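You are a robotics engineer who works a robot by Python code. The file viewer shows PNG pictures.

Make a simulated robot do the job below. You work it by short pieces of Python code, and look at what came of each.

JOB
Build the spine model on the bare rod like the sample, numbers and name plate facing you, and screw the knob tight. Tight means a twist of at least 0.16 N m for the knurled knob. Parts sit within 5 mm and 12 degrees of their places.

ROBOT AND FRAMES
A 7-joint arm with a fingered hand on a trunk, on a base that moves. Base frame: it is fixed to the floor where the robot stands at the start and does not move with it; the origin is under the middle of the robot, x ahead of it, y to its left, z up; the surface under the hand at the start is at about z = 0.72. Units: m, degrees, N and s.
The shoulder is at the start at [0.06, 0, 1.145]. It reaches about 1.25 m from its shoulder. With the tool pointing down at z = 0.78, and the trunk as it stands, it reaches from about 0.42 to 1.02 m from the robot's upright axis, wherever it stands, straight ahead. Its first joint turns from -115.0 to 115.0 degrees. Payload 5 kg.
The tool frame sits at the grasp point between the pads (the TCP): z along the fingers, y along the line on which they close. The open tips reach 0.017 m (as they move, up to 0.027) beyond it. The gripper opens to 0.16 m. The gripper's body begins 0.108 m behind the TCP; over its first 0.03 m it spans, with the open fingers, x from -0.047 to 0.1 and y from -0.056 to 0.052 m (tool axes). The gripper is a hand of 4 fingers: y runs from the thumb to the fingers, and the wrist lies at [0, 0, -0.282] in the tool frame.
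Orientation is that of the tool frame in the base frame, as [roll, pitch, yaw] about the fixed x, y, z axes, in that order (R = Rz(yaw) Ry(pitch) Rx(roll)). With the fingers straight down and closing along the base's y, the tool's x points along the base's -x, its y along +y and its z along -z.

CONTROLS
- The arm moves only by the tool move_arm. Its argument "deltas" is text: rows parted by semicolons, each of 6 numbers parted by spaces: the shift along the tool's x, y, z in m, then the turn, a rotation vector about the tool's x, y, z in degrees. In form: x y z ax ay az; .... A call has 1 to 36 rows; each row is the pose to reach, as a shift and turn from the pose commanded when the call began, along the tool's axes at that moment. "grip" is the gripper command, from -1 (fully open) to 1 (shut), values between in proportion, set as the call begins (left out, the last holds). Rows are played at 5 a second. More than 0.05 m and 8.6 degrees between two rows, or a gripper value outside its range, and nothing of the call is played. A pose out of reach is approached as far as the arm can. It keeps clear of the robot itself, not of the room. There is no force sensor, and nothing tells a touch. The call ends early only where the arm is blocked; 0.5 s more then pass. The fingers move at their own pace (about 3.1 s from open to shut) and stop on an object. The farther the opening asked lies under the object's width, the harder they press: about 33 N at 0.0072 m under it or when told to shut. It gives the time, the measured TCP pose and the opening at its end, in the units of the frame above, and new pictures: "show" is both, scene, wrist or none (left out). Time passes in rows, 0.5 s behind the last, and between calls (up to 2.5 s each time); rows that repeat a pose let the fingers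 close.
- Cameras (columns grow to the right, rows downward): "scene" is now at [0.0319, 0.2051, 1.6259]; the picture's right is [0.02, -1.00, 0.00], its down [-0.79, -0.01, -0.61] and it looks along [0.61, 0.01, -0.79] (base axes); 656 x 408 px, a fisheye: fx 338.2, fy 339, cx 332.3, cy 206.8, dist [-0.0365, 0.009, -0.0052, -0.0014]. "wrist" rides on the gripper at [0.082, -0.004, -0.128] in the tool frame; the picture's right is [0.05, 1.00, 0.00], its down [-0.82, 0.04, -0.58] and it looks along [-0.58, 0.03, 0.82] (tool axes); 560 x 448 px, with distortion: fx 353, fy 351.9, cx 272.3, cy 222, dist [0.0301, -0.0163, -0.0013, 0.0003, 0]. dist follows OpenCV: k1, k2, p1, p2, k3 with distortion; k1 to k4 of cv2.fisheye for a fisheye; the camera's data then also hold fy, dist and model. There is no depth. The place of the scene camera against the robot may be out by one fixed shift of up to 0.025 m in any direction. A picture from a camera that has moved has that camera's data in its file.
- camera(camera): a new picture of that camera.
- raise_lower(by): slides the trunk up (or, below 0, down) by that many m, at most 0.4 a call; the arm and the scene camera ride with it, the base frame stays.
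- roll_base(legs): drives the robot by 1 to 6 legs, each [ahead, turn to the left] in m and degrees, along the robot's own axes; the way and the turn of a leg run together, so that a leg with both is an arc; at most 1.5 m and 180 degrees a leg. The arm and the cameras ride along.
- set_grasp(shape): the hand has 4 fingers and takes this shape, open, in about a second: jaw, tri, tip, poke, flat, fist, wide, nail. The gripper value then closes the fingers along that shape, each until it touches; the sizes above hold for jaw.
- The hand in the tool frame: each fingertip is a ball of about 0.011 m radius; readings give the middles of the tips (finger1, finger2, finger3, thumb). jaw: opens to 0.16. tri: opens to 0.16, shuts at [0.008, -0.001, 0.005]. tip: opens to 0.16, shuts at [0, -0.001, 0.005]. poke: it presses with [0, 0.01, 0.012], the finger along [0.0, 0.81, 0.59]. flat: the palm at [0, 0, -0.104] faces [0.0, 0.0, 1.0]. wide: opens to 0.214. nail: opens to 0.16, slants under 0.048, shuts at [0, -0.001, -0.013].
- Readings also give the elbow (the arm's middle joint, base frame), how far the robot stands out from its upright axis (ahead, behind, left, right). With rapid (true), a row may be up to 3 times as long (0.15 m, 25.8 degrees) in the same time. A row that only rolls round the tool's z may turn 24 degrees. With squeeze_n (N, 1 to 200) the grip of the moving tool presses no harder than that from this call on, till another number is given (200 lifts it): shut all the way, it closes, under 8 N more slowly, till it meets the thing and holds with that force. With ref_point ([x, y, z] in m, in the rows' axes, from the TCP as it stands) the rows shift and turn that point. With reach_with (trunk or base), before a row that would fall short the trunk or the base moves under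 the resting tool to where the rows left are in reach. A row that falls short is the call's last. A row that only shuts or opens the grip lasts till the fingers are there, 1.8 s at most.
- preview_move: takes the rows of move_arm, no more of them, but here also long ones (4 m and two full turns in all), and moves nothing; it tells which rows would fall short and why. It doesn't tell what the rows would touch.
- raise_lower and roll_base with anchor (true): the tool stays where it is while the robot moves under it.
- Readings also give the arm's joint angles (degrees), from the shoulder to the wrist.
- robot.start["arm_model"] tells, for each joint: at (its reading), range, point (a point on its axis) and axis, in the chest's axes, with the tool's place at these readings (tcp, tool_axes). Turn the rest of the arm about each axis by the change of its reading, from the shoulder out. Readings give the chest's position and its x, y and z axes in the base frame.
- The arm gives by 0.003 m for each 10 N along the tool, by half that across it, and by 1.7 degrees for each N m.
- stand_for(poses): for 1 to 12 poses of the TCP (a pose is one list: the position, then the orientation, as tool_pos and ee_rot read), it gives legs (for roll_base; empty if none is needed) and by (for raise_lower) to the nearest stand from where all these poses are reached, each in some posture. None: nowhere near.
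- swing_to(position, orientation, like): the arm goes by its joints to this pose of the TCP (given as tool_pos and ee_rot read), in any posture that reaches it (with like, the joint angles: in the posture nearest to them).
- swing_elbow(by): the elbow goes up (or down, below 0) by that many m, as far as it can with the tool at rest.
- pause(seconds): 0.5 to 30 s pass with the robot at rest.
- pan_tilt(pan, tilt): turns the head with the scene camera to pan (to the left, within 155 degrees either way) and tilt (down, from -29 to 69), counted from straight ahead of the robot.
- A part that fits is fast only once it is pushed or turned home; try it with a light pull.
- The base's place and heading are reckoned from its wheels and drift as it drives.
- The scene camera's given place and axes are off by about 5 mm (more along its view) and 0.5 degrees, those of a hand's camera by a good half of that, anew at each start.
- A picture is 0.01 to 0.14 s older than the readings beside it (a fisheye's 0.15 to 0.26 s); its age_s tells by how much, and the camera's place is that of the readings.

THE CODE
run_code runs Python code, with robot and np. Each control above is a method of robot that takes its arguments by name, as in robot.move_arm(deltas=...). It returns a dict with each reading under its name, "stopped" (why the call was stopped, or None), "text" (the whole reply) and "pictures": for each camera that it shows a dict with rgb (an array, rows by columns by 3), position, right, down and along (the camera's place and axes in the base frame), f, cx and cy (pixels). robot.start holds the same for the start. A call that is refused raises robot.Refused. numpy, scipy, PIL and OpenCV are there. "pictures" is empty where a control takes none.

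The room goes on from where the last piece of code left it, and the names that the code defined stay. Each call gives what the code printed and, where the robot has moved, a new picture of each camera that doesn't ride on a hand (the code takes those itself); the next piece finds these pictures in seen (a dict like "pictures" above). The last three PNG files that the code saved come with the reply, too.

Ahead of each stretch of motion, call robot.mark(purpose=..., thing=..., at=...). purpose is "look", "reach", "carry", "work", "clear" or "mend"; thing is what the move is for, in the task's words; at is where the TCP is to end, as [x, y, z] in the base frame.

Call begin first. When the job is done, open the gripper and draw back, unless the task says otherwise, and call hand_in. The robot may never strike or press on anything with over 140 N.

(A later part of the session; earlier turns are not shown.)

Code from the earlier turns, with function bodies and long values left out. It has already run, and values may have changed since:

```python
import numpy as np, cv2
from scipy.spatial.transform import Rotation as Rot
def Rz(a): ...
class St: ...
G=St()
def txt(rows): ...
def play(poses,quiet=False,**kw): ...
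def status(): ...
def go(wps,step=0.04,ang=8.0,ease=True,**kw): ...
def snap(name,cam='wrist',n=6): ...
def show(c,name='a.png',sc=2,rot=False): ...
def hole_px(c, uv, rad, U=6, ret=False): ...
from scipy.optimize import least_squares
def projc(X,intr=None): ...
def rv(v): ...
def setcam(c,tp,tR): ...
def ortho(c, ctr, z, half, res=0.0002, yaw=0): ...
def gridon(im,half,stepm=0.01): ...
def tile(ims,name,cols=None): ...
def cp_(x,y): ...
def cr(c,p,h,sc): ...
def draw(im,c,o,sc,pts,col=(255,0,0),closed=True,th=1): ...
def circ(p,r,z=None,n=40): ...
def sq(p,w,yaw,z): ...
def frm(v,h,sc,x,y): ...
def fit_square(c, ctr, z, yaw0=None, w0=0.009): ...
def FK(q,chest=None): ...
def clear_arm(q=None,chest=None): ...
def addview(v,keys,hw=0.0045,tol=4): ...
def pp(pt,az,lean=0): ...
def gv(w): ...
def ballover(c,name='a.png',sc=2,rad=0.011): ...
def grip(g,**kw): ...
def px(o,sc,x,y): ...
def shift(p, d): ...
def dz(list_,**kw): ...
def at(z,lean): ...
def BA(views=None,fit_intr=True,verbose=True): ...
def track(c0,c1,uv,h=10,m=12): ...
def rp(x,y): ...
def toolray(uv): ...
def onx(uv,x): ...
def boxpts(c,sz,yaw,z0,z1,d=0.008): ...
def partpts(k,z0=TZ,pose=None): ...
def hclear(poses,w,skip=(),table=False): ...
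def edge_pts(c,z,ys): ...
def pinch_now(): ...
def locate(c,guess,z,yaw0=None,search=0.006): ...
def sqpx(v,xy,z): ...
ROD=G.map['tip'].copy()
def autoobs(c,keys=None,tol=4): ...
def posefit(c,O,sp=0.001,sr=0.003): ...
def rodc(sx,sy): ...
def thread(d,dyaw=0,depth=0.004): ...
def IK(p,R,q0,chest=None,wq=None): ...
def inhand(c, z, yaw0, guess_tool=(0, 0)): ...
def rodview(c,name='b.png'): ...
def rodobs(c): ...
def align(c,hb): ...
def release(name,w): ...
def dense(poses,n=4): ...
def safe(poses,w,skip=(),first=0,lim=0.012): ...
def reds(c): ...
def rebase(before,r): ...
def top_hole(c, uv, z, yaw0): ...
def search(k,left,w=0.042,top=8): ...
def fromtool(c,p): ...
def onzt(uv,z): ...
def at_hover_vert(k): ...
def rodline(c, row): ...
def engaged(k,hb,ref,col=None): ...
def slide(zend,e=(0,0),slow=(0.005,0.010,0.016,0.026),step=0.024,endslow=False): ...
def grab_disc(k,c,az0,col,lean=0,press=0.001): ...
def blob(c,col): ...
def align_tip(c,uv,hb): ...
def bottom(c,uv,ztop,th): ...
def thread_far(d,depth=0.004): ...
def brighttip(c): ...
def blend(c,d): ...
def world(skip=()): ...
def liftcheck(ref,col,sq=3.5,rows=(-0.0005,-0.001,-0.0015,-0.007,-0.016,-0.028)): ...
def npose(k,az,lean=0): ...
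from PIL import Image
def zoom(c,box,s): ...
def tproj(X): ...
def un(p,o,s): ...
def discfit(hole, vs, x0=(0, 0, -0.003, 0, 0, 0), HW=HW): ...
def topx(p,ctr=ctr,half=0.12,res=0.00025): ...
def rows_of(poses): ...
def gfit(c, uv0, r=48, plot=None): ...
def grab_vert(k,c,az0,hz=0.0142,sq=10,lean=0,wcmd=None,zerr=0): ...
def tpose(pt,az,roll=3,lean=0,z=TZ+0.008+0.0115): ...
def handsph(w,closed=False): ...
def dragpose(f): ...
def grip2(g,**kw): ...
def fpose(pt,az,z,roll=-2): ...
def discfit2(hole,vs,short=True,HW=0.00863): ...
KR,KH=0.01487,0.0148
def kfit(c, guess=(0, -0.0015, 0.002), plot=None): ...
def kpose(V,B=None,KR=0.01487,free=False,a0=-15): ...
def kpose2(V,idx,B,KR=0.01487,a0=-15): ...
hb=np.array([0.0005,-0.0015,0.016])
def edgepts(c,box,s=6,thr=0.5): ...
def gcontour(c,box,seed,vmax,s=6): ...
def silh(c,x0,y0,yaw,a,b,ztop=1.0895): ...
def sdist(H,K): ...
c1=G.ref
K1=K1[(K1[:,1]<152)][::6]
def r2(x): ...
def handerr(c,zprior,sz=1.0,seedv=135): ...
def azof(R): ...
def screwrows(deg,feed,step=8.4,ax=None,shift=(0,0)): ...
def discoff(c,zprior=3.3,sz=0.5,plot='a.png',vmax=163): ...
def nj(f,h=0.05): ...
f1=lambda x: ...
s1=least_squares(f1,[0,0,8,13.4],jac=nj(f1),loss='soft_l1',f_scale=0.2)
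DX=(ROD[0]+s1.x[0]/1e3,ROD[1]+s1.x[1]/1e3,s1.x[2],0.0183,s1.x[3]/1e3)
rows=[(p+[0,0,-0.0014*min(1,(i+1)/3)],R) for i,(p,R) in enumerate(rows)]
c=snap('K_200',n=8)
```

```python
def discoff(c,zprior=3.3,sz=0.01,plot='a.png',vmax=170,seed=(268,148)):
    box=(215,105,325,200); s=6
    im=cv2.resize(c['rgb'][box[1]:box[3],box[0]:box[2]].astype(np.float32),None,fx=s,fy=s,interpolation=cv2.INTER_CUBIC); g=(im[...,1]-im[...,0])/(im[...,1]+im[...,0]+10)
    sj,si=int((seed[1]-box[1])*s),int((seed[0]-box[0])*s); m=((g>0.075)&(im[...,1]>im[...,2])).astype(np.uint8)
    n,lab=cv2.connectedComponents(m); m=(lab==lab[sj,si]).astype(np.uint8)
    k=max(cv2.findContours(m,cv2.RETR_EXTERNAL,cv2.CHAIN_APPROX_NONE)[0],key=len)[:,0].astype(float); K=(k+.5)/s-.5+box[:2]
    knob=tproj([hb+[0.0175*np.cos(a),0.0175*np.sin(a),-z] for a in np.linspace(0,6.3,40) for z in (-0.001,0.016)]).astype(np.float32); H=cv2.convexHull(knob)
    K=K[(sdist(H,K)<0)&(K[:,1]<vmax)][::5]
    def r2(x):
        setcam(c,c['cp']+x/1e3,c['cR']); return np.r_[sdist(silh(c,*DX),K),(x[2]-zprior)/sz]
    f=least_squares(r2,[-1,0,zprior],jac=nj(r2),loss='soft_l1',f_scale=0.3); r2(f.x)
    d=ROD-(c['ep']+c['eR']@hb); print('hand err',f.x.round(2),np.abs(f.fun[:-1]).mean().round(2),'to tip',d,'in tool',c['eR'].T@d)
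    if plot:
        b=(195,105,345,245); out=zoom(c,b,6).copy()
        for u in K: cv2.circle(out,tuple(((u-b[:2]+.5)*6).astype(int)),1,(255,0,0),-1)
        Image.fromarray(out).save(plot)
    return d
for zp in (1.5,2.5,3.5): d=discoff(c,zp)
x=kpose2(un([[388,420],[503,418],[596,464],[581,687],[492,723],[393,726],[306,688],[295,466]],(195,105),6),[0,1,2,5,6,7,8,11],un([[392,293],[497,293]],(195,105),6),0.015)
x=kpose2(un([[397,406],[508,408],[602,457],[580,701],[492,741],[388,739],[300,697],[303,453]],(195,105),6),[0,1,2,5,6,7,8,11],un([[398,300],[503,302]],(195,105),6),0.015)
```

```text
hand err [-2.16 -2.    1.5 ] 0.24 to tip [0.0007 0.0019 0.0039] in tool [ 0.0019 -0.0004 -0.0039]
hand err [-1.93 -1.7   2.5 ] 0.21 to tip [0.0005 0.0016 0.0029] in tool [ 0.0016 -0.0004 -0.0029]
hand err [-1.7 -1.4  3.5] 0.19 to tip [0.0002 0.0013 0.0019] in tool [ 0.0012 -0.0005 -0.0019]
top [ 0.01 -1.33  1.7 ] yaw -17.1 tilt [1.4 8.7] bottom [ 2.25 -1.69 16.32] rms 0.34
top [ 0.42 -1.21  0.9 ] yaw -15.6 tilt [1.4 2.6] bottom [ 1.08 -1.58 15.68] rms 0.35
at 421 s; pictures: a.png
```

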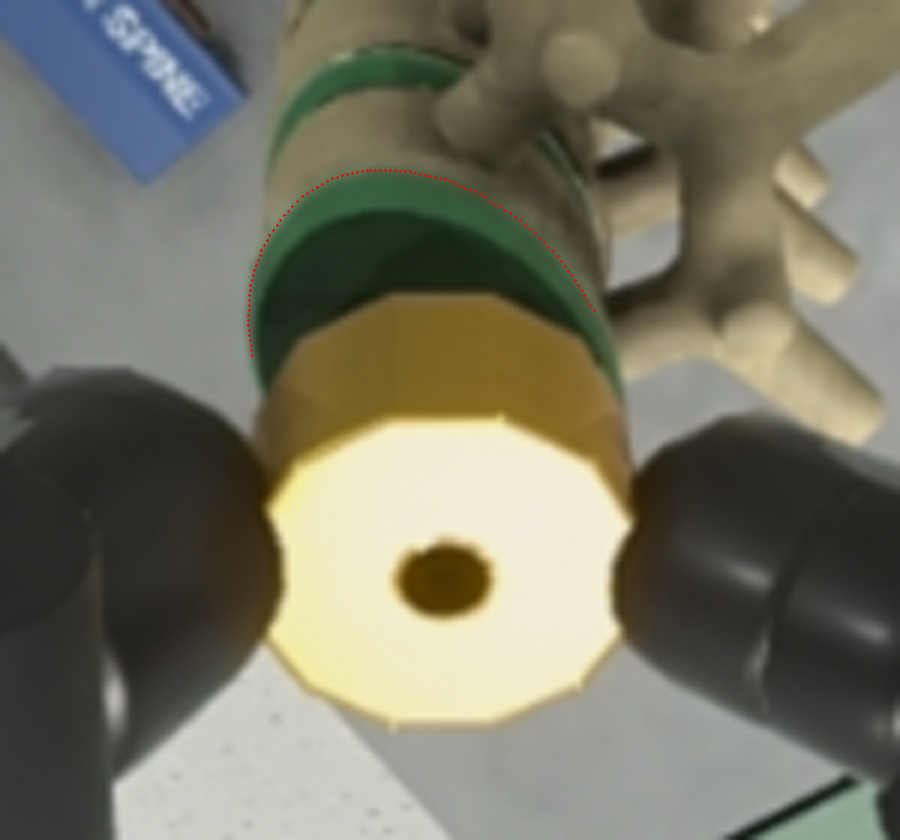

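```python
def kauto(c,x0=None,plot='b.png'):
    # knob pose in the tool frame from its edges (front top edges, back top edges, front bottom edges)
    s=6; b=(215,135,325,245); im=cv2.resize(c['rgb'][b[1]:b[3],b[0]:b[2]].astype(np.float32),None,fx=s,fy=s,interpolation=cv2.INTER_CUBIC)
    im=cv2.GaussianBlur(im,(0,0),2.0); L=np.log(im+25)
    gx=np.stack([cv2.Sobel(L[...,i],cv2.CV_32F,1,0) for i in range(3)],-1); gy=np.stack([cv2.Sobel(L[...,i],cv2.CV_32F,0,1) for i in range(3)],-1)
    from scipy.ndimage import map_coordinates as mc
    def segs(x):
        R=Rot.from_rotvec(np.radians([x[4],x[5],0])).as_matrix(); a=np.radians(x[3]+30*np.arange(13)); q=np.c_[0.015*np.cos(a),0.015*np.sin(a),0*a]
        T=tproj(x[:3]/1e3+q@R.T); B=tproj(x[:3]/1e3+(q+[0,0,KH])@R.T); mid=np.cos(a[:-1]+np.radians(15)); out=[]
        for i in range(12):
            if abs(mid[i])>0.7: out.append((T[i],T[i+1]))
            if mid[i]>0.7: out.append((B[i],B[i+1]))
        return out,R
    def score(x):
        tot=0; S=segs(x)[0]
        for p,q in S:
            t=np.linspace(0.08,0.92,9)[:,None]; u=((p+(q-p)*t)-b[:2]+.5)*s-.5; n=np.array([q[1]-p[1],p[0]-q[0]]); n/=np.linalg.norm(n)
            g=np.stack([mc(gx[...,i],[u[:,1],u[:,0]],order=1)*n[0]+mc(gy[...,i],[u[:,1],u[:,0]],order=1)*n[1] for i in range(3)],-1).mean(0)
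            tot+=np.sqrt(np.linalg.norm(g))
        return -tot/len(S)
    from scipy.optimize import minimize
    h=hole_px(c,G.kuv,7); G.kuv=h; best=None
    for zz in G.kz:
      t0=onzt([h],zz/1e3)[0]*1e3
      for ty in (-4,2,8):
        for ya in ([-15] if x0 is None else x0):
            x=np.r_[t0,ya,1,ty]; r=minimize(score,x,method='Nelder-Mead',options=dict(initial_simplex=np.vstack([x,x+np.diag([.3,.3,.6,3,1.5,2.5])]),maxfev=350,xatol=0.02,fatol=1e-4))
            if best is None or r.fun<best.fun: best=r
    x=best.x; S,R=segs(x); print('knob top',x[:3].round(1),'yaw',x[3].round(1),'tilt',x[4:].round(1),'bottom',(x[:3]+R[:,2]*KH*1e3).round(1),'hole px',h.round(2),round(best.fun,2))
    if plot:
        out=zoom(c,b,s).copy()
        for p,q in S: cv2.line(out,tuple(((p-b[:2]+.5)*s).astype(int)),tuple(((q-b[:2]+.5)*s).astype(int)),(255,0,0),1)
        Image.fromarray(out).save(plot)
    return x
G.kuv=np.array([269,201.]); G.kz=(1.0,)
kauto(c); 
e=G.R[:,0]*0.0017-G.R[:,1]*0.0003
play([(G.p+e*f+[0,0,-0.0006*f],G.R) for f in (0.5,1)])
c=snap('K_200b',n=8); kauto(c); d=discoff(c,3.0)
```

```text
knob top [ 0.3 -1.5  1.5] yaw -17.6 tilt [0.9 9.2] bottom [ 2.7 -1.8 16.1] hole px [268.57 201.3 ] -0.87
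t 421.2 tcp [0.6012, 0.2429, 1.1146] err mm [ 0.3 -1.2  2.2] deg [ 0.25 -0.16 -0.1 ] open 0.0255 q [-6.6, -0.7, 8.6, 111.6, 0.3, 69.0, 47.3] elb [0.1722, 0.122, 1.5226] chest [0.0755, 0.1139, 1.0219]
knob top [ 0.1 -1.5  1.7] yaw -17.6 tilt [0.8 7.3] bottom [ 1.9 -1.7 16.3] hole px [268.58 201.5 ] -0.87
hand err [-1.68 -2.4   3.  ] 0.16 to tip [-0.0004  0.0007  0.003 ] in tool [ 0.0003 -0.0007 -0.003 ]
at 421 s; pictures: scene, b.png, a.png
```

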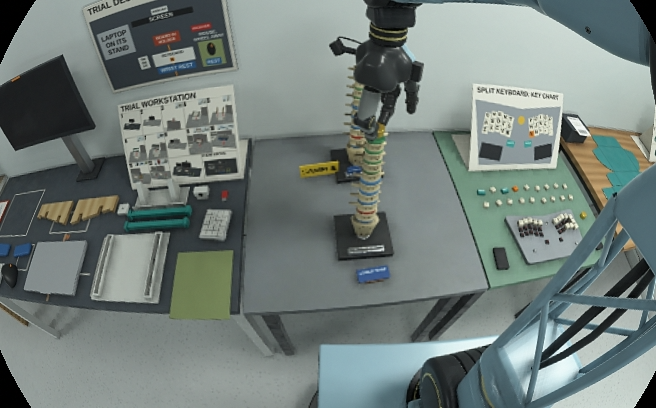

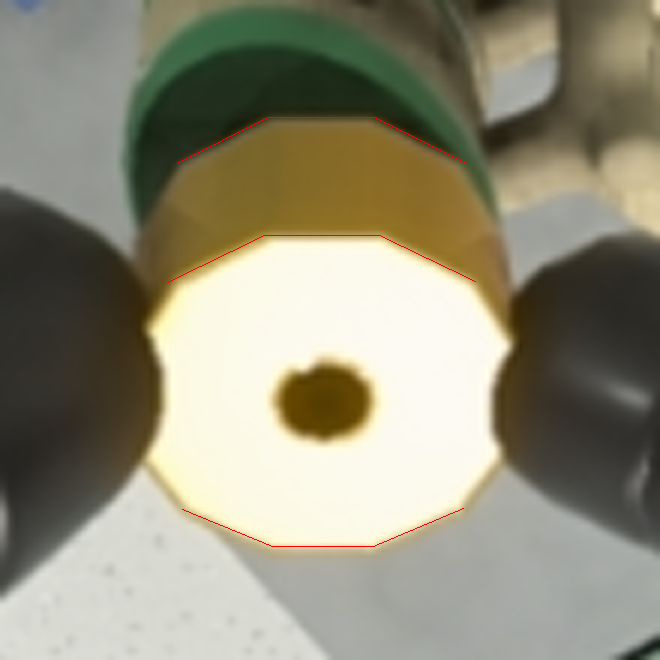

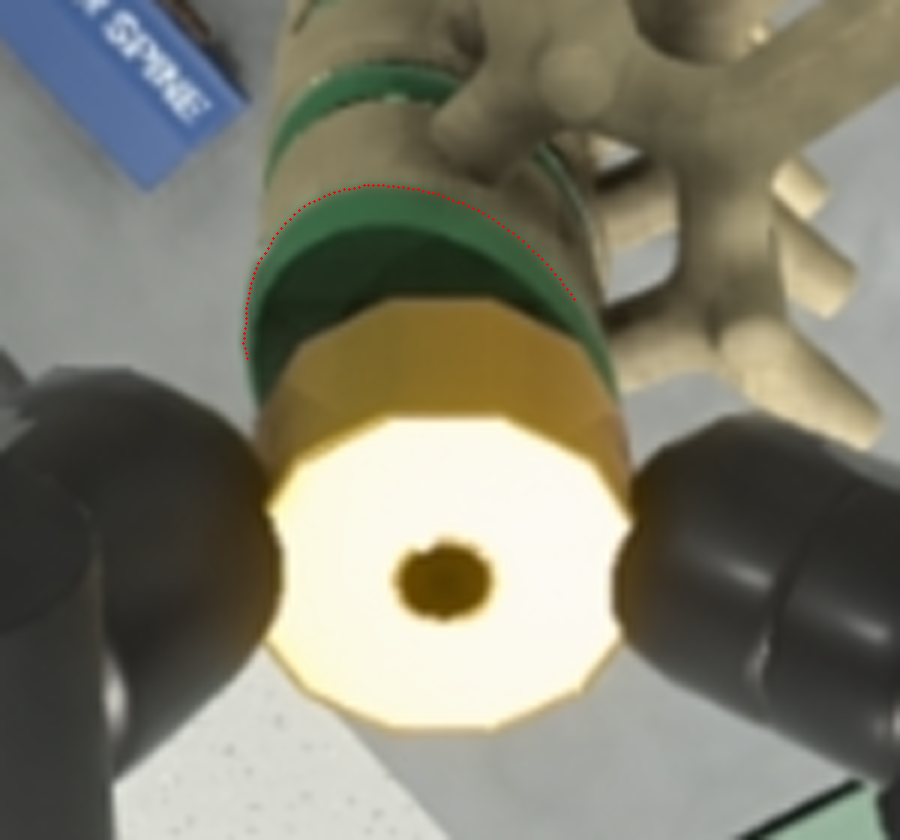

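```python
e=G.R[:,0]*0.0011-G.R[:,1]*0.0005
play([(G.p+e*f+[0,0,-0.0015*f],G.R) for f in (0.5,1)])
c=snap('K_200c',n=8); kauto(c); d=discoff(c,3.0); print(c['tips'][1],c['tips'][3])
```

```text
t 421.8 tcp [0.6011, 0.2449, 1.1121] err mm [ 0.  -0.4  1.2] deg [ 0.17 -0.11  0.  ] open 0.0255 q [-6.8, -0.6, 8.8, 111.8, 0.2, 68.8, 47.5] elb [0.1735, 0.1232, 1.5197] chest [0.0756, 0.1138, 1.0218]
knob top [-0.4 -1.8  2.4] yaw -17.7 tilt [-1.4  2.9] bottom [ 0.4 -1.4 17.2] hole px [268.06 201.44] -0.87
hand err [-1.84 -2.08  3.  ] 0.16 to tip [-0.0004 -0.0009  0.0045] in tool [-0.001   0.0001 -0.0045]
[-0.0002, 0.0209, 0.0046] [-0.0006, -0.0248, 0.0042]
at 422 s; pictures: scene, b.png, a.png
```

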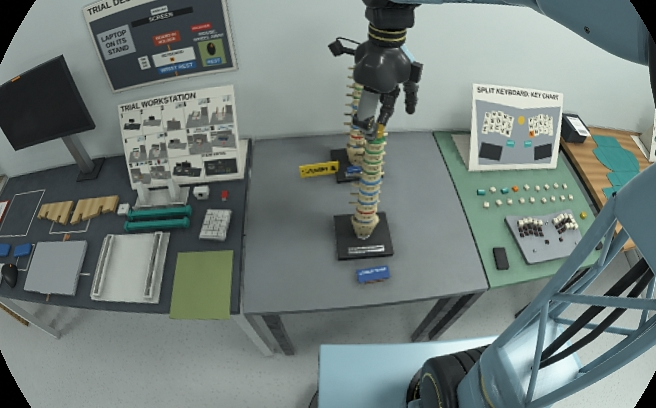

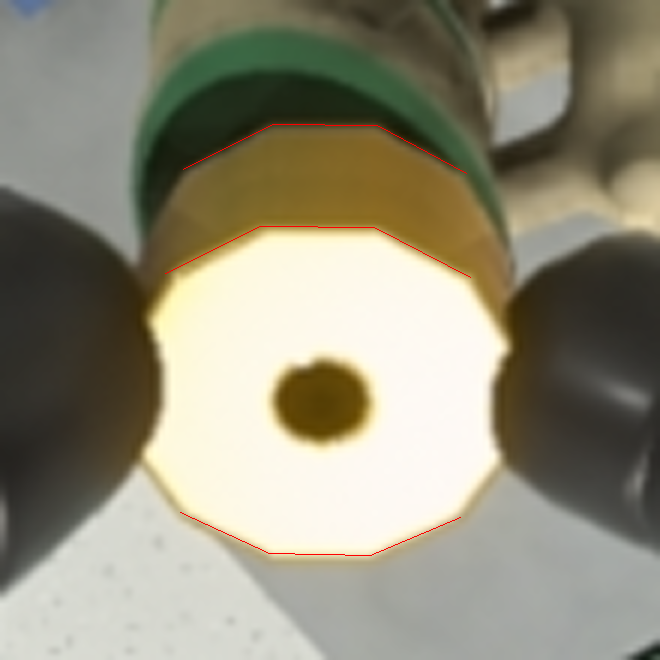

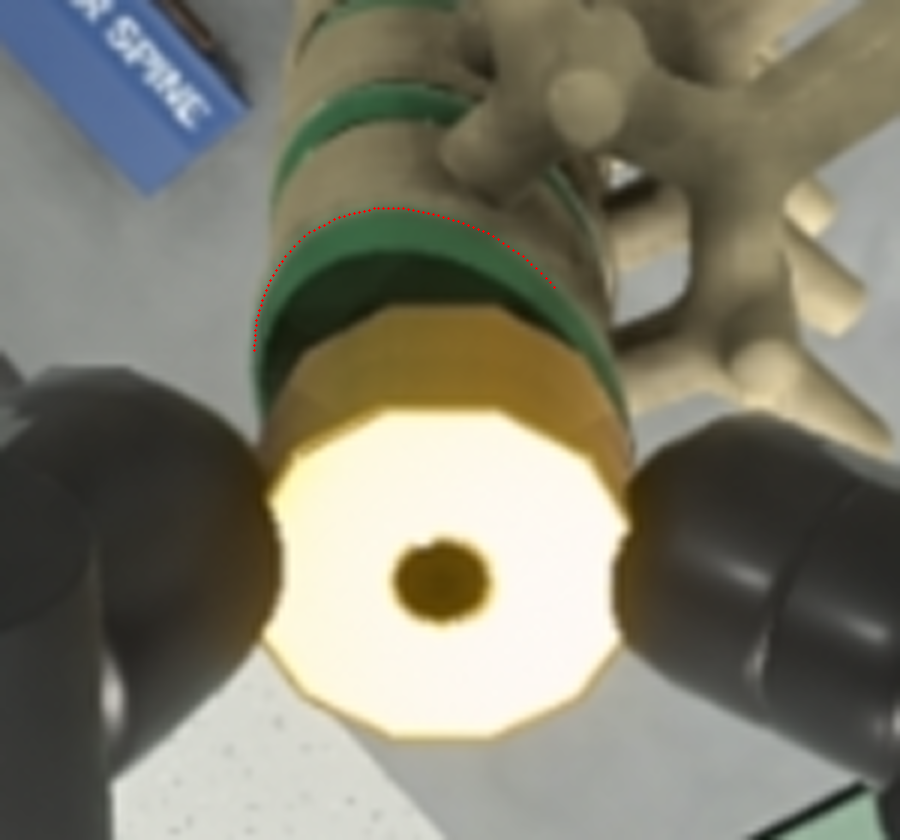

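```python
play([(G.p+[0,0,-z],G.R) for z in (0.001,0.002,0.0028)])
c=snap('K_200d',n=8); kauto(c); d=discoff(c,2.5); print(c['tips'][1],c['tips'][3])
```

```text
t 422.4 tcp [0.6012, 0.2448, 1.1116] err mm [ 0.1 -0.5  3.5] deg [ 0.12 -0.19 -0.  ] open 0.0256 q [-6.8, -0.6, 8.8, 111.9, 0.2, 68.6, 47.5] elb [0.1735, 0.1232, 1.5197] chest [0.0754, 0.1137, 1.0219]
knob top [-0.4 -1.9  1.9] yaw -18.1 tilt [-1.3  3.2] bottom [ 0.5 -1.5 16.6] hole px [267.81 202.06] -0.87
hand err [-2.38 -3.02  2.5 ] 0.14 to tip [0.0001 0.0001 0.0078] in tool [ 0.0001  0.0001 -0.0078]
[-0.0002, 0.0209, 0.0046] [-0.0006, -0.0248, 0.0042]
at 422 s; pictures: scene, b.png, a.png
```

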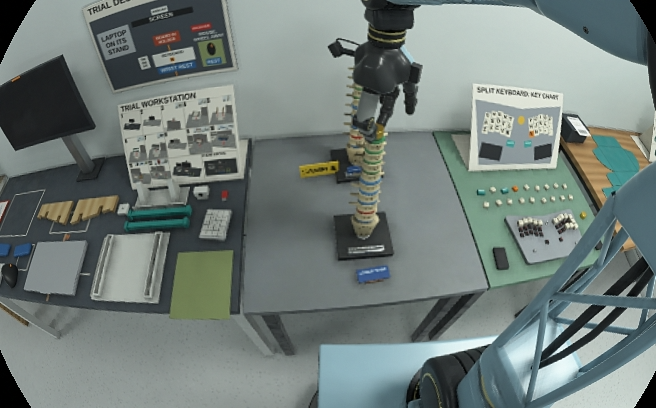

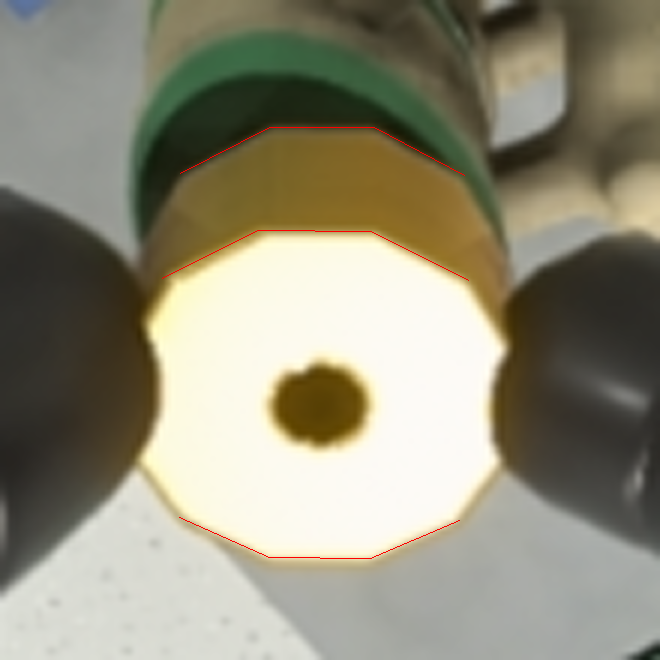

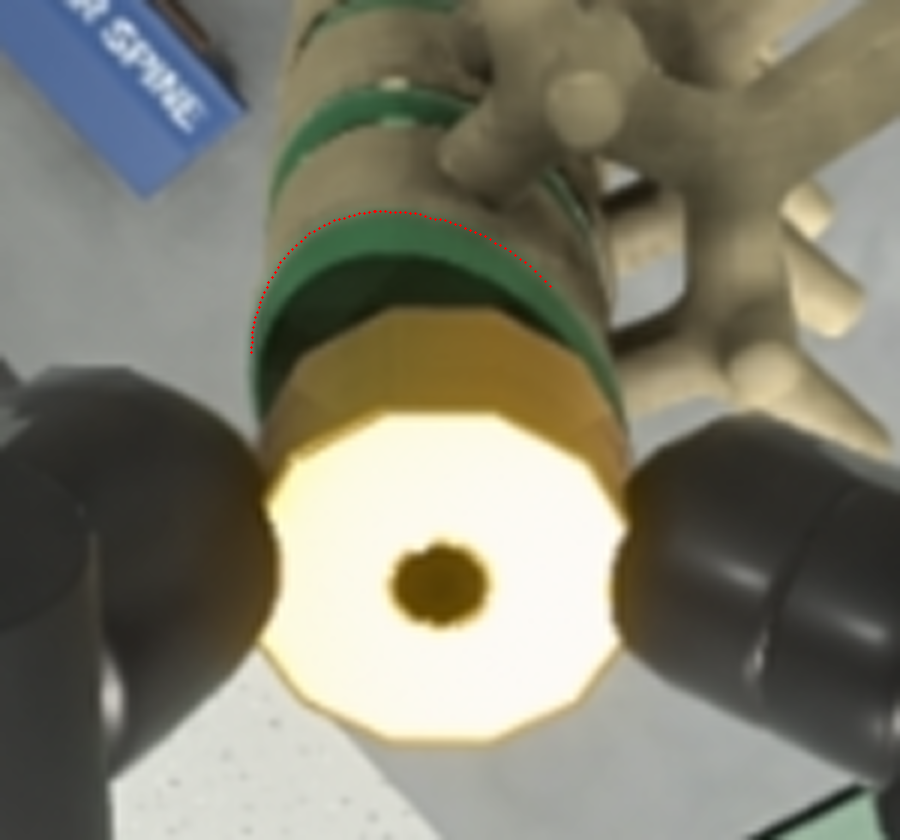

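```python
AX=np.array([-0.0008,-0.0012,0.016]); G.C=(G.p+G.R@AX)[:2]; print(G.C,azof(G.R))
play(screwrows(117,-0.0003,ax=AX))
c=snap('K_317',n=8); kauto(c); print(c['tips'][1],c['tips'][3]); show(c,'c.png')
d=discoff(c,3.5)
```

```text
[0.5996 0.2453] 57.99999999999895
t 425.6 tcp [0.5978, 0.2431, 1.1112] err mm [-1.2 -0.9  2.8] deg [-0.03 -0.14  0.  ] open 0.0254 q [-6.1, -0.8, 9.5, 112.1, 0.0, 68.5, 164.6] elb [0.1737, 0.1217, 1.5236] chest [0.0755, 0.1137, 1.0219]
knob top [ 0.5 -0.9  0.4] yaw -19.9 tilt [-0.   1.3] bottom [ 0.8 -0.9 15.2] hole px [270.04 201.99] -0.64
[-0.0002, 0.0209, 0.0046] [0.0001, -0.024, 0.0038]
hand err [-1.31 -0.82  3.5 ] 0.43 to tip [-0.0014  0.0001  0.0065] in tool [-0.0008  0.0012 -0.0065]
at 426 s; pictures: scene, b.png, c.png, a.png
```

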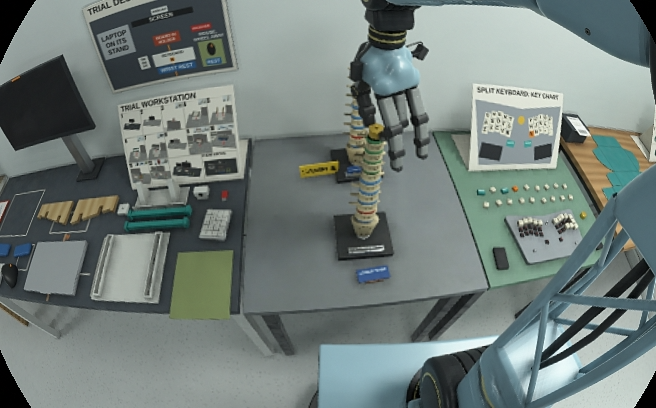

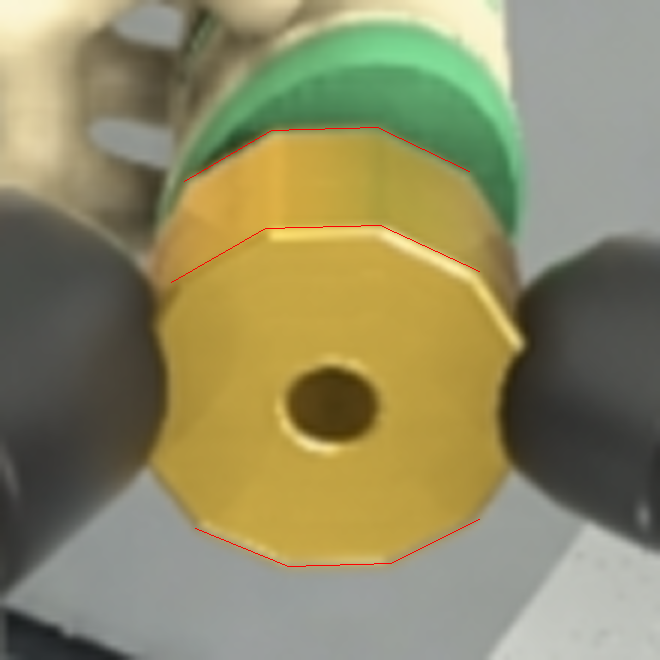

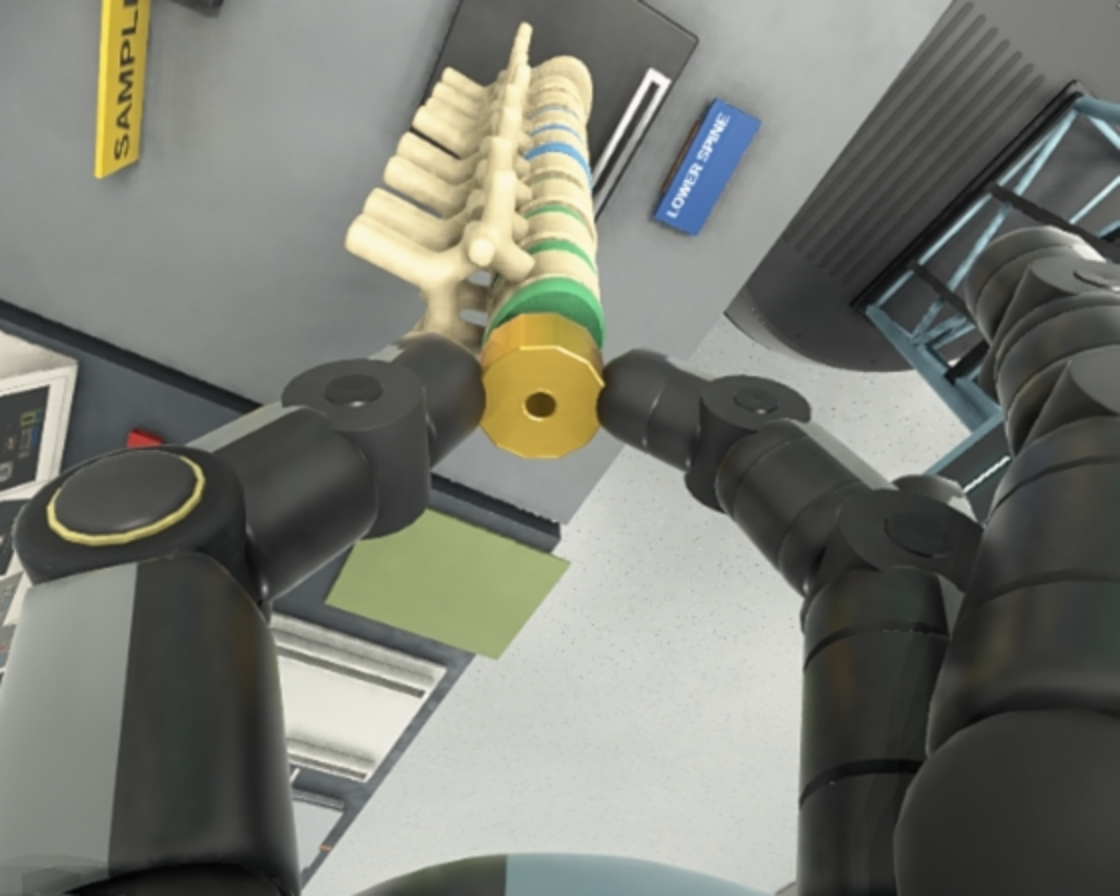

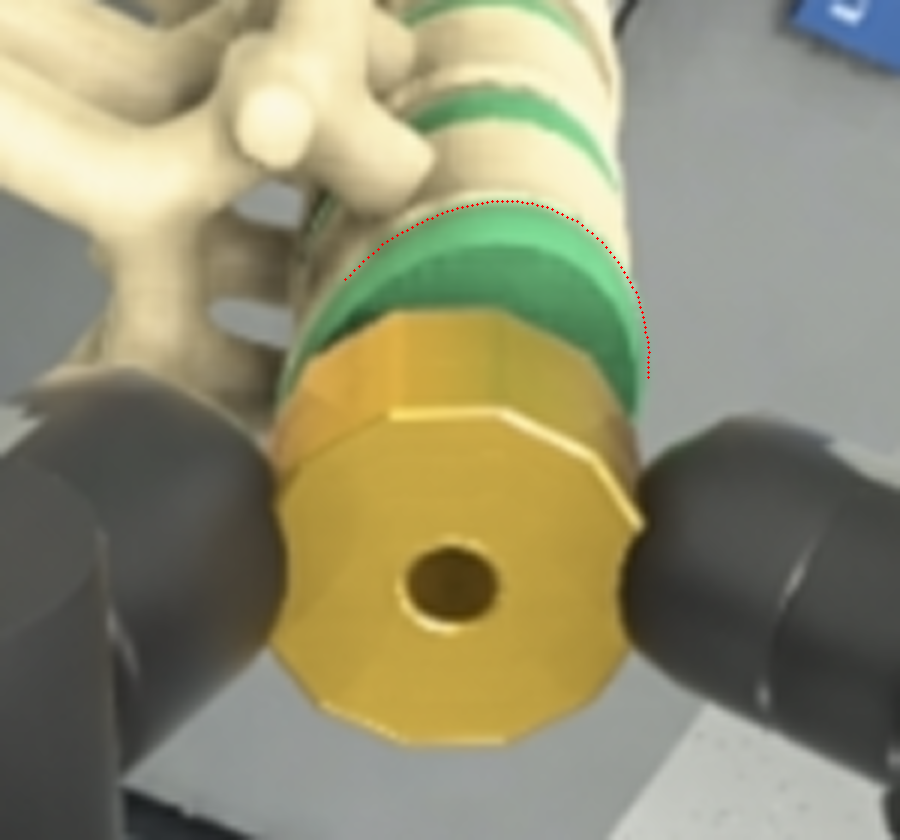

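```python
def rollrows(deg,p=None,step=23.5):
    # pure rolls about the tool's z; deg>0 is clockwise seen from above
    p=G.p.copy() if p is None else p; n=int(np.ceil((abs(deg)-16)/step)); a=[8]+list(8+np.arange(1,n+1)*(abs(deg)-16)/n)+[abs(deg)]
    return [(p,Rz(-np.sign(deg)*x)@G.R) for x in a]
grip(gv(0.042)); c=snap('K_rel1',n=6); G.kz=(0.0,); G.kuv=np.array([270,202.]); x=kauto(c,x0=[-20])
pC=np.array([0.5993,0.2446,1.1040])
rows=[(0.5*(G.p+pC),G.R)]+rollrows(-323,pC)
play(rows)
c=snap('K_w1',n=8); show(c,'a.png'); G.kz=(-3.0,); G.kuv=tproj([0,0,-0.003])[0]; x=kauto(c,x0=[-25,-15,-5])
```

```text
t 427.3 open 0.0427 [-0.0003, 0.0309, 0.0061] [-0.0003, -0.034, 0.0041] None
knob top [ 0.5 -0.6 -0.5] yaw -20.0 tilt [0.1 1.4] bottom [ 0.9 -0.6 14.3] hole px [270.7  203.17] -0.65
t 431.8 tcp [0.5992, 0.2434, 1.1058] err mm [-0.1 -1.2  1.8] deg [0.11 0.09 0.4 ] open 0.0426 q [-8.0, -0.6, 7.5, 112.6, 0.2, 67.9, -158.8] elb [0.1721, 0.1229, 1.5228] chest [0.0756, 0.1138, 1.0219]
knob top [ 1.1 -0.2 -5.5] yaw 3.6 tilt [0.5 5.1] bottom [ 2.4 -0.3  9.2] hole px [271.24 207.28] -0.61
at 432 s; pictures: scene, a.png, b.png
```

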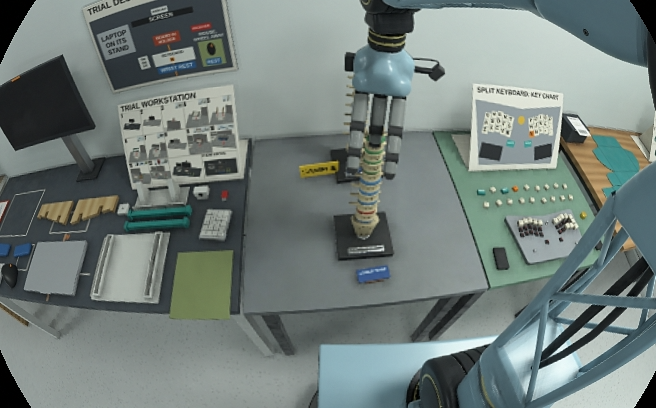

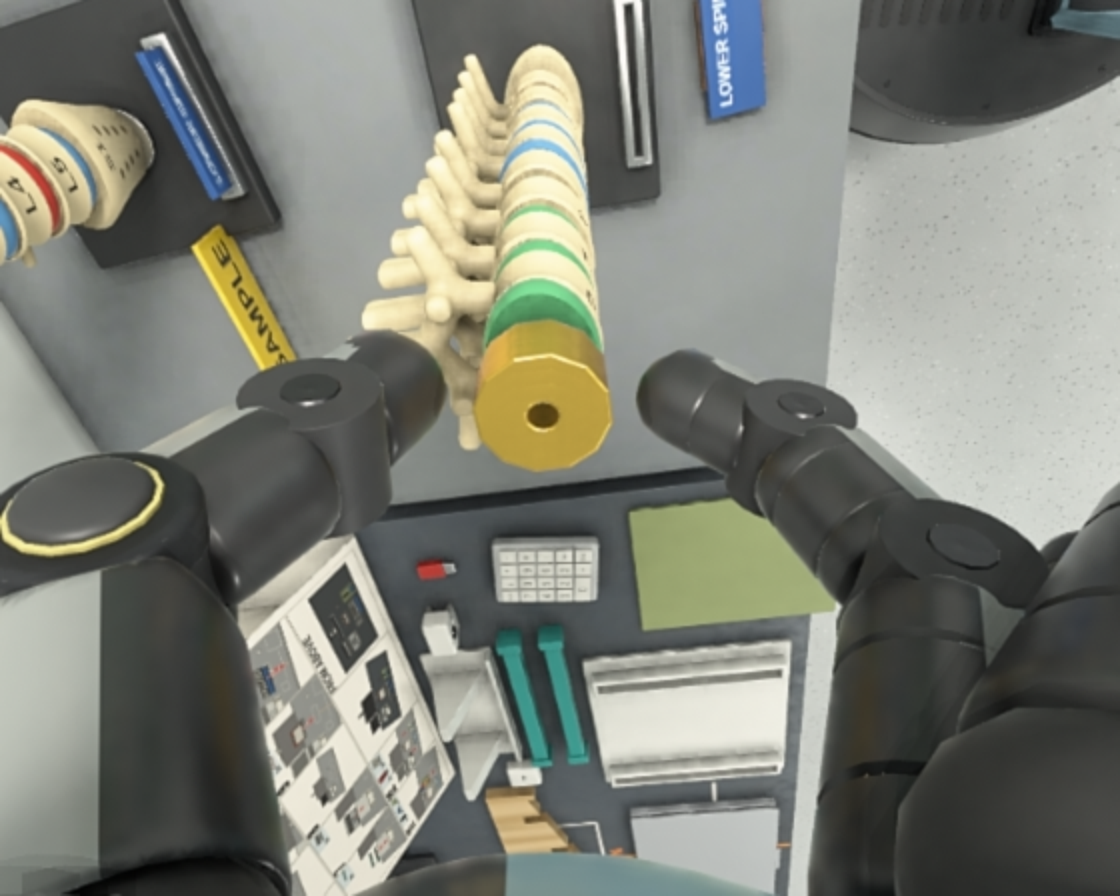

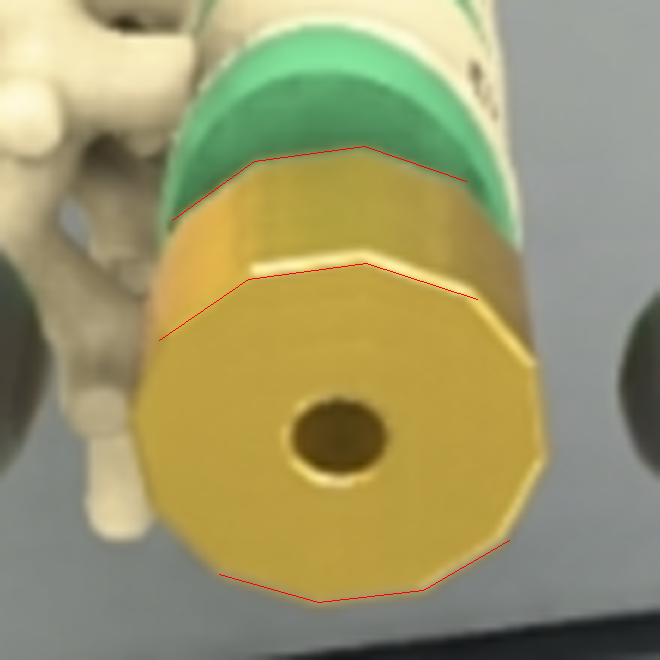

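```python
play([(G.p,G.R)]*4,grip=gv(0.023),squeeze_n=10)
c0=snap('K_s2a',n=4); G.kz=(-4.5,); x=kauto(c0,x0=[-25,-15,-5],plot=None); print(c0['tips'])
play(rollrows(323))
c=snap('K_s2b',n=6); x=kauto(c,x0=[-25,-15,-5]); print(c['tips']); show(c,'a.png')
```

```text
t 433.7 tcp [0.5989, 0.2431, 1.1054] err mm [-0.4 -1.5  1.4] deg [ 0.2  -0.02 -0.1 ] open 0.0256 q [-8.0, -0.6, 7.5, 112.6, 0.2, 67.9, -158.4] elb [0.1739, 0.1223, 1.5215] chest [0.0756, 0.1139, 1.0219]
knob top [ 1.3 -0.5 -5.9] yaw -26.8 tilt [0.6 1.3] bottom [ 1.6 -0.6  8.9] hole px [270.77 208.31] -0.66
[[0.0303, 0.0989, 0.0035], [0.0006, 0.0222, 0.0057], [-0.0298, 0.0985, 0.0031], [0.0, -0.025, 0.0038]]
t 438.0 tcp [0.5988, 0.2436, 1.1053] err mm [-0.5 -1.   1.3] deg [-0.05  0.09 -0.4 ] open 0.0255 q [-6.5, -0.5, 9.2, 112.6, 0.1, 68.0, 164.9] elb [0.1745, 0.1228, 1.5209] chest [0.0757, 0.1136, 1.0219]
knob top [ 1.4 -0.6 -4.9] yaw -31.3 tilt [1.1 2. ] bottom [ 1.9 -0.9  9.9] hole px [270.67 206.88] -0.66
[[0.0295, 0.0943, 0.0051], [0.0006, 0.0222, 0.0057], [-0.0304, 0.0938, 0.0043], [0.0011, -0.0245, 0.0039]]
at 438 s; pictures: scene, b.png, a.png
```

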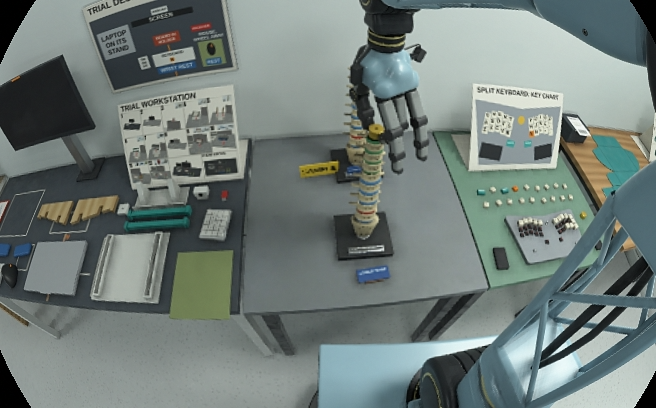

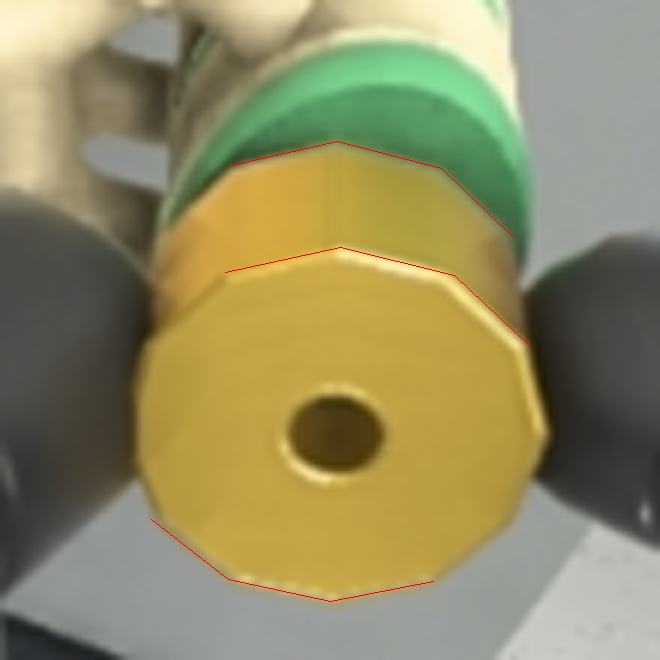

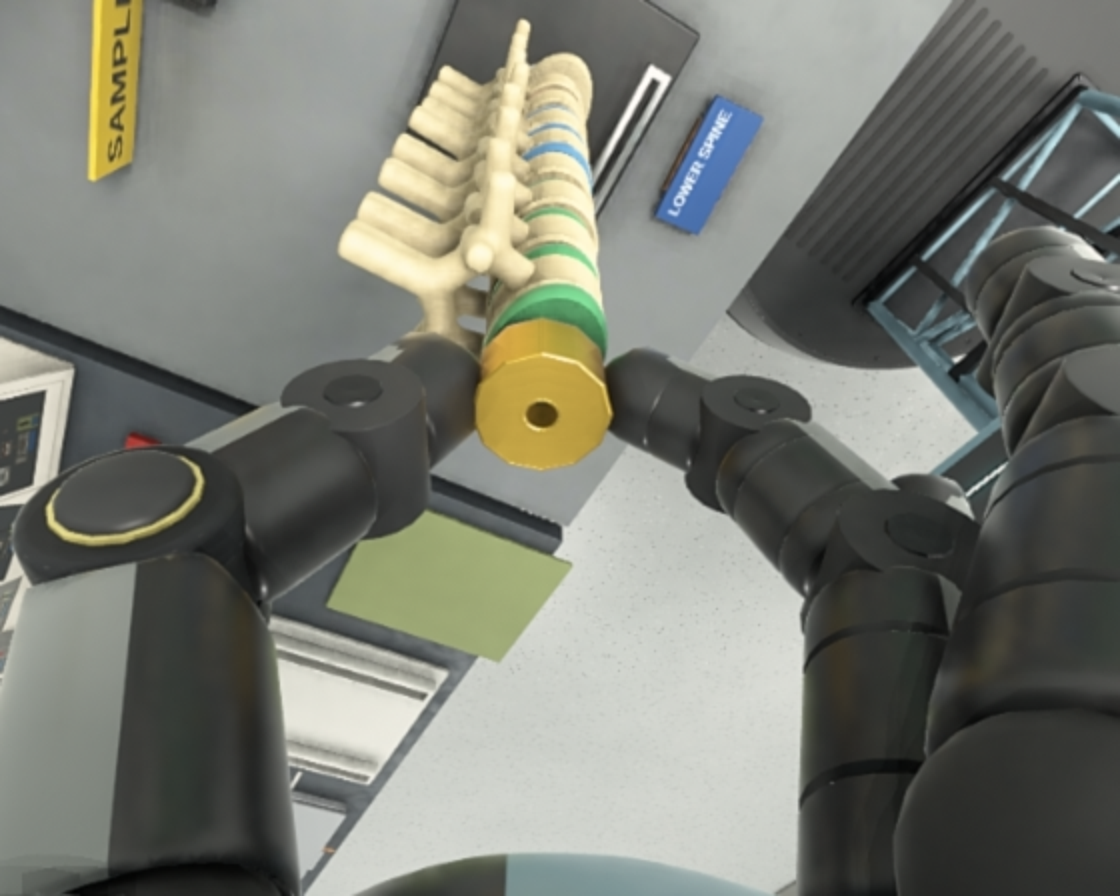

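```python
grip(gv(0.042)); play(rollrows(-323))
c=snap('K_w2',n=10); G.kz=(-4.0,); x=kauto(c,x0=[-25,-15,-5],plot=None)
a=G.pics['K_w1']; print('knob',track(a,c,(271,207),9),'disc',track(a,c,(270,143),9),'art',track(a,c,(218,154),7))
Image.fromarray(np.hstack([zoom(x_,(218,128,322,242),7) for x_ in (a,c)])).save('a.png')
```

```text
t 439.5 open 0.0432 [0.0006, 0.0323, 0.0067] [0.0003, -0.0334, 0.0041] None
t 444.0 tcp [0.6007, 0.2446, 1.1075] err mm [1.4 0.  3.5] deg [0.11 0.09 0.  ] open 0.0432 q [-8.3, -0.5, 7.3, 112.4, 0.1, 68.1, -158.5] elb [0.1745, 0.1228, 1.5209] chest [0.0755, 0.1138, 1.0219]
knob top [ 1.6  0.2 -3.4] yaw -9.1 tilt [0.4 1.3] bottom [ 2.   0.1 11.4] hole px [272.73 204.57] -0.64
knob (array([ 1.45, -2.73]), 0.967) disc (array([ 1.89, -1.23]), 0.992) art (array([ 1.04, -1.3 ]), 0.962)
at 444 s; pictures: scene, a.png
```

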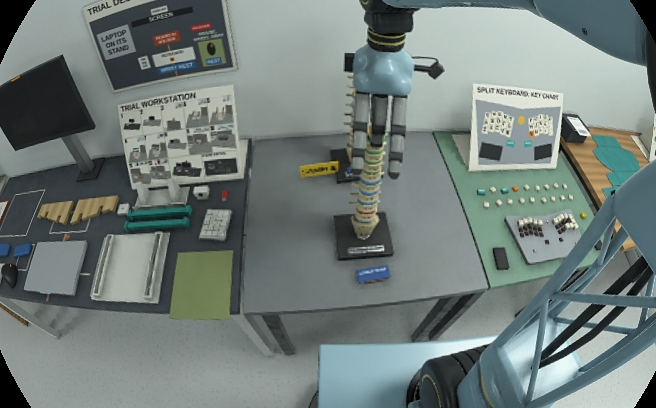

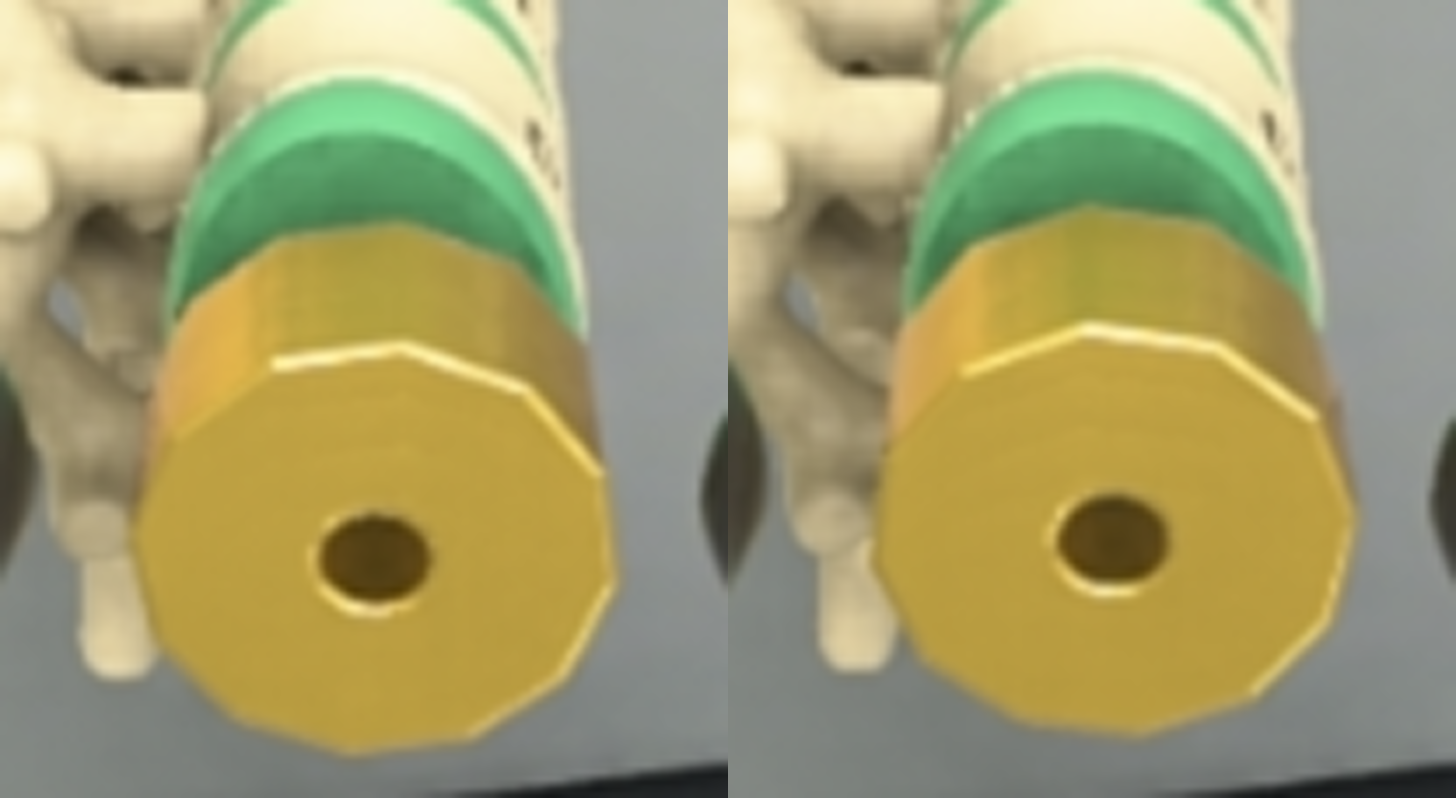

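```python
def kyaw(c,z):
    G.kz=(z,); return kauto(c,x0=[-25,-15,-5],plot=None)
def stroke(n,z):
    play([(G.p,G.R)]*4,grip=gv(0.023),squeeze_n=10,quiet=True)
    c0=snap(f'K_s{n}a',n=3); x0=kyaw(c0,z)
    play(rollrows(323))
    c=snap(f'K_s{n}b',n=4); x1=kyaw(c,z+1); slip=(x1[3]-x0[3]+15)%30-15
    b=G.pics['K_s2b']; tb=[track(b,c,u,8)[0] for u in ((346,19),(329,38),(360,55),(47,86))]; print('slip',slip.round(1),'base/plate/sign',tb,c['tips'][1],c['tips'][3])
    return slip,np.abs(tb[1]-tb[2]).max()
for n,z in ((3,-3.5),(4,-2.5)):
    slip,mv=stroke(n,z)
    if abs(slip+4.5)>5 or mv>1.5: show(G.pics[f'K_s{n}b'],'a.png'); break
    grip(gv(0.042)); play(rollrows(-323))
    c=snap(f'K_w{n}',n=8); x=kyaw(c,z+1); a=G.pics['K_w1']; print('knob',track(a,c,(271,207),9),'disc',track(a,c,(270,141),7),'art',track(a,c,(218,154),7))
else: Image.fromarray(np.hstack([zoom(x_,(218,128,322,242),7) for x_ in (G.pics['K_w3'],c)])).save('a.png')
```

```text
knob top [ 1.6 -0.2 -4. ] yaw -10.0 tilt [0.6 1.3] bottom [ 2.  -0.4 10.8] hole px [271.59 205.16] -0.65
t 450.7 tcp [0.5991, 0.2443, 1.106] err mm [-0.2 -0.3  2. ] deg [-0.09 -0.05  0.  ] open 0.0267 q [-6.6, -0.6, 9.1, 112.7, 0.0, 67.9, 164.7] elb [0.171, 0.1239, 1.5202] chest [0.0756, 0.1137, 1.0219]
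knob top [-0.  -0.8 -1. ] yaw -17.1 tilt [-0.6  1.8] bottom [ 0.4 -0.6 13.8] hole px [270.19 205.57] -0.63
Traceback (most recent call last):
  File "code218", line 11, in <module>
    slip,mv=stroke(n,z)
            ~~~~~~^^^^^
  File "code218", line 8, in stroke
    b=G.pics['K_s2b']; tb=[track(b,c,u,8)[0] for u in ((346,19),(329,38),(360,55),(47,86))]; print('slip',slip.round(1),'base/plate/sign',tb,c['tips'][1],c['tips'][3])
                           ~~~~~^^^^^^^^^
  File "code28", line 5, in track
    r=cv2.matchTemplate(b[y-h-m:y+h+m+1,x-h-m:x+h+m+1],T,cv2.TM_CCOEFF_NORMED); j,i=np.unravel_index(r.argmax(),r.shape)
cv2.error: OpenCV(4.12.0) /io/opencv/modules/imgproc/src/templmatch.cpp:1179: error: (-215:Assertion failed) _img.size().height <= _templ.size().height && _img.size().width <= _templ.size().width in function 'matchTemplate'
at 451 s; pictures: scene
```

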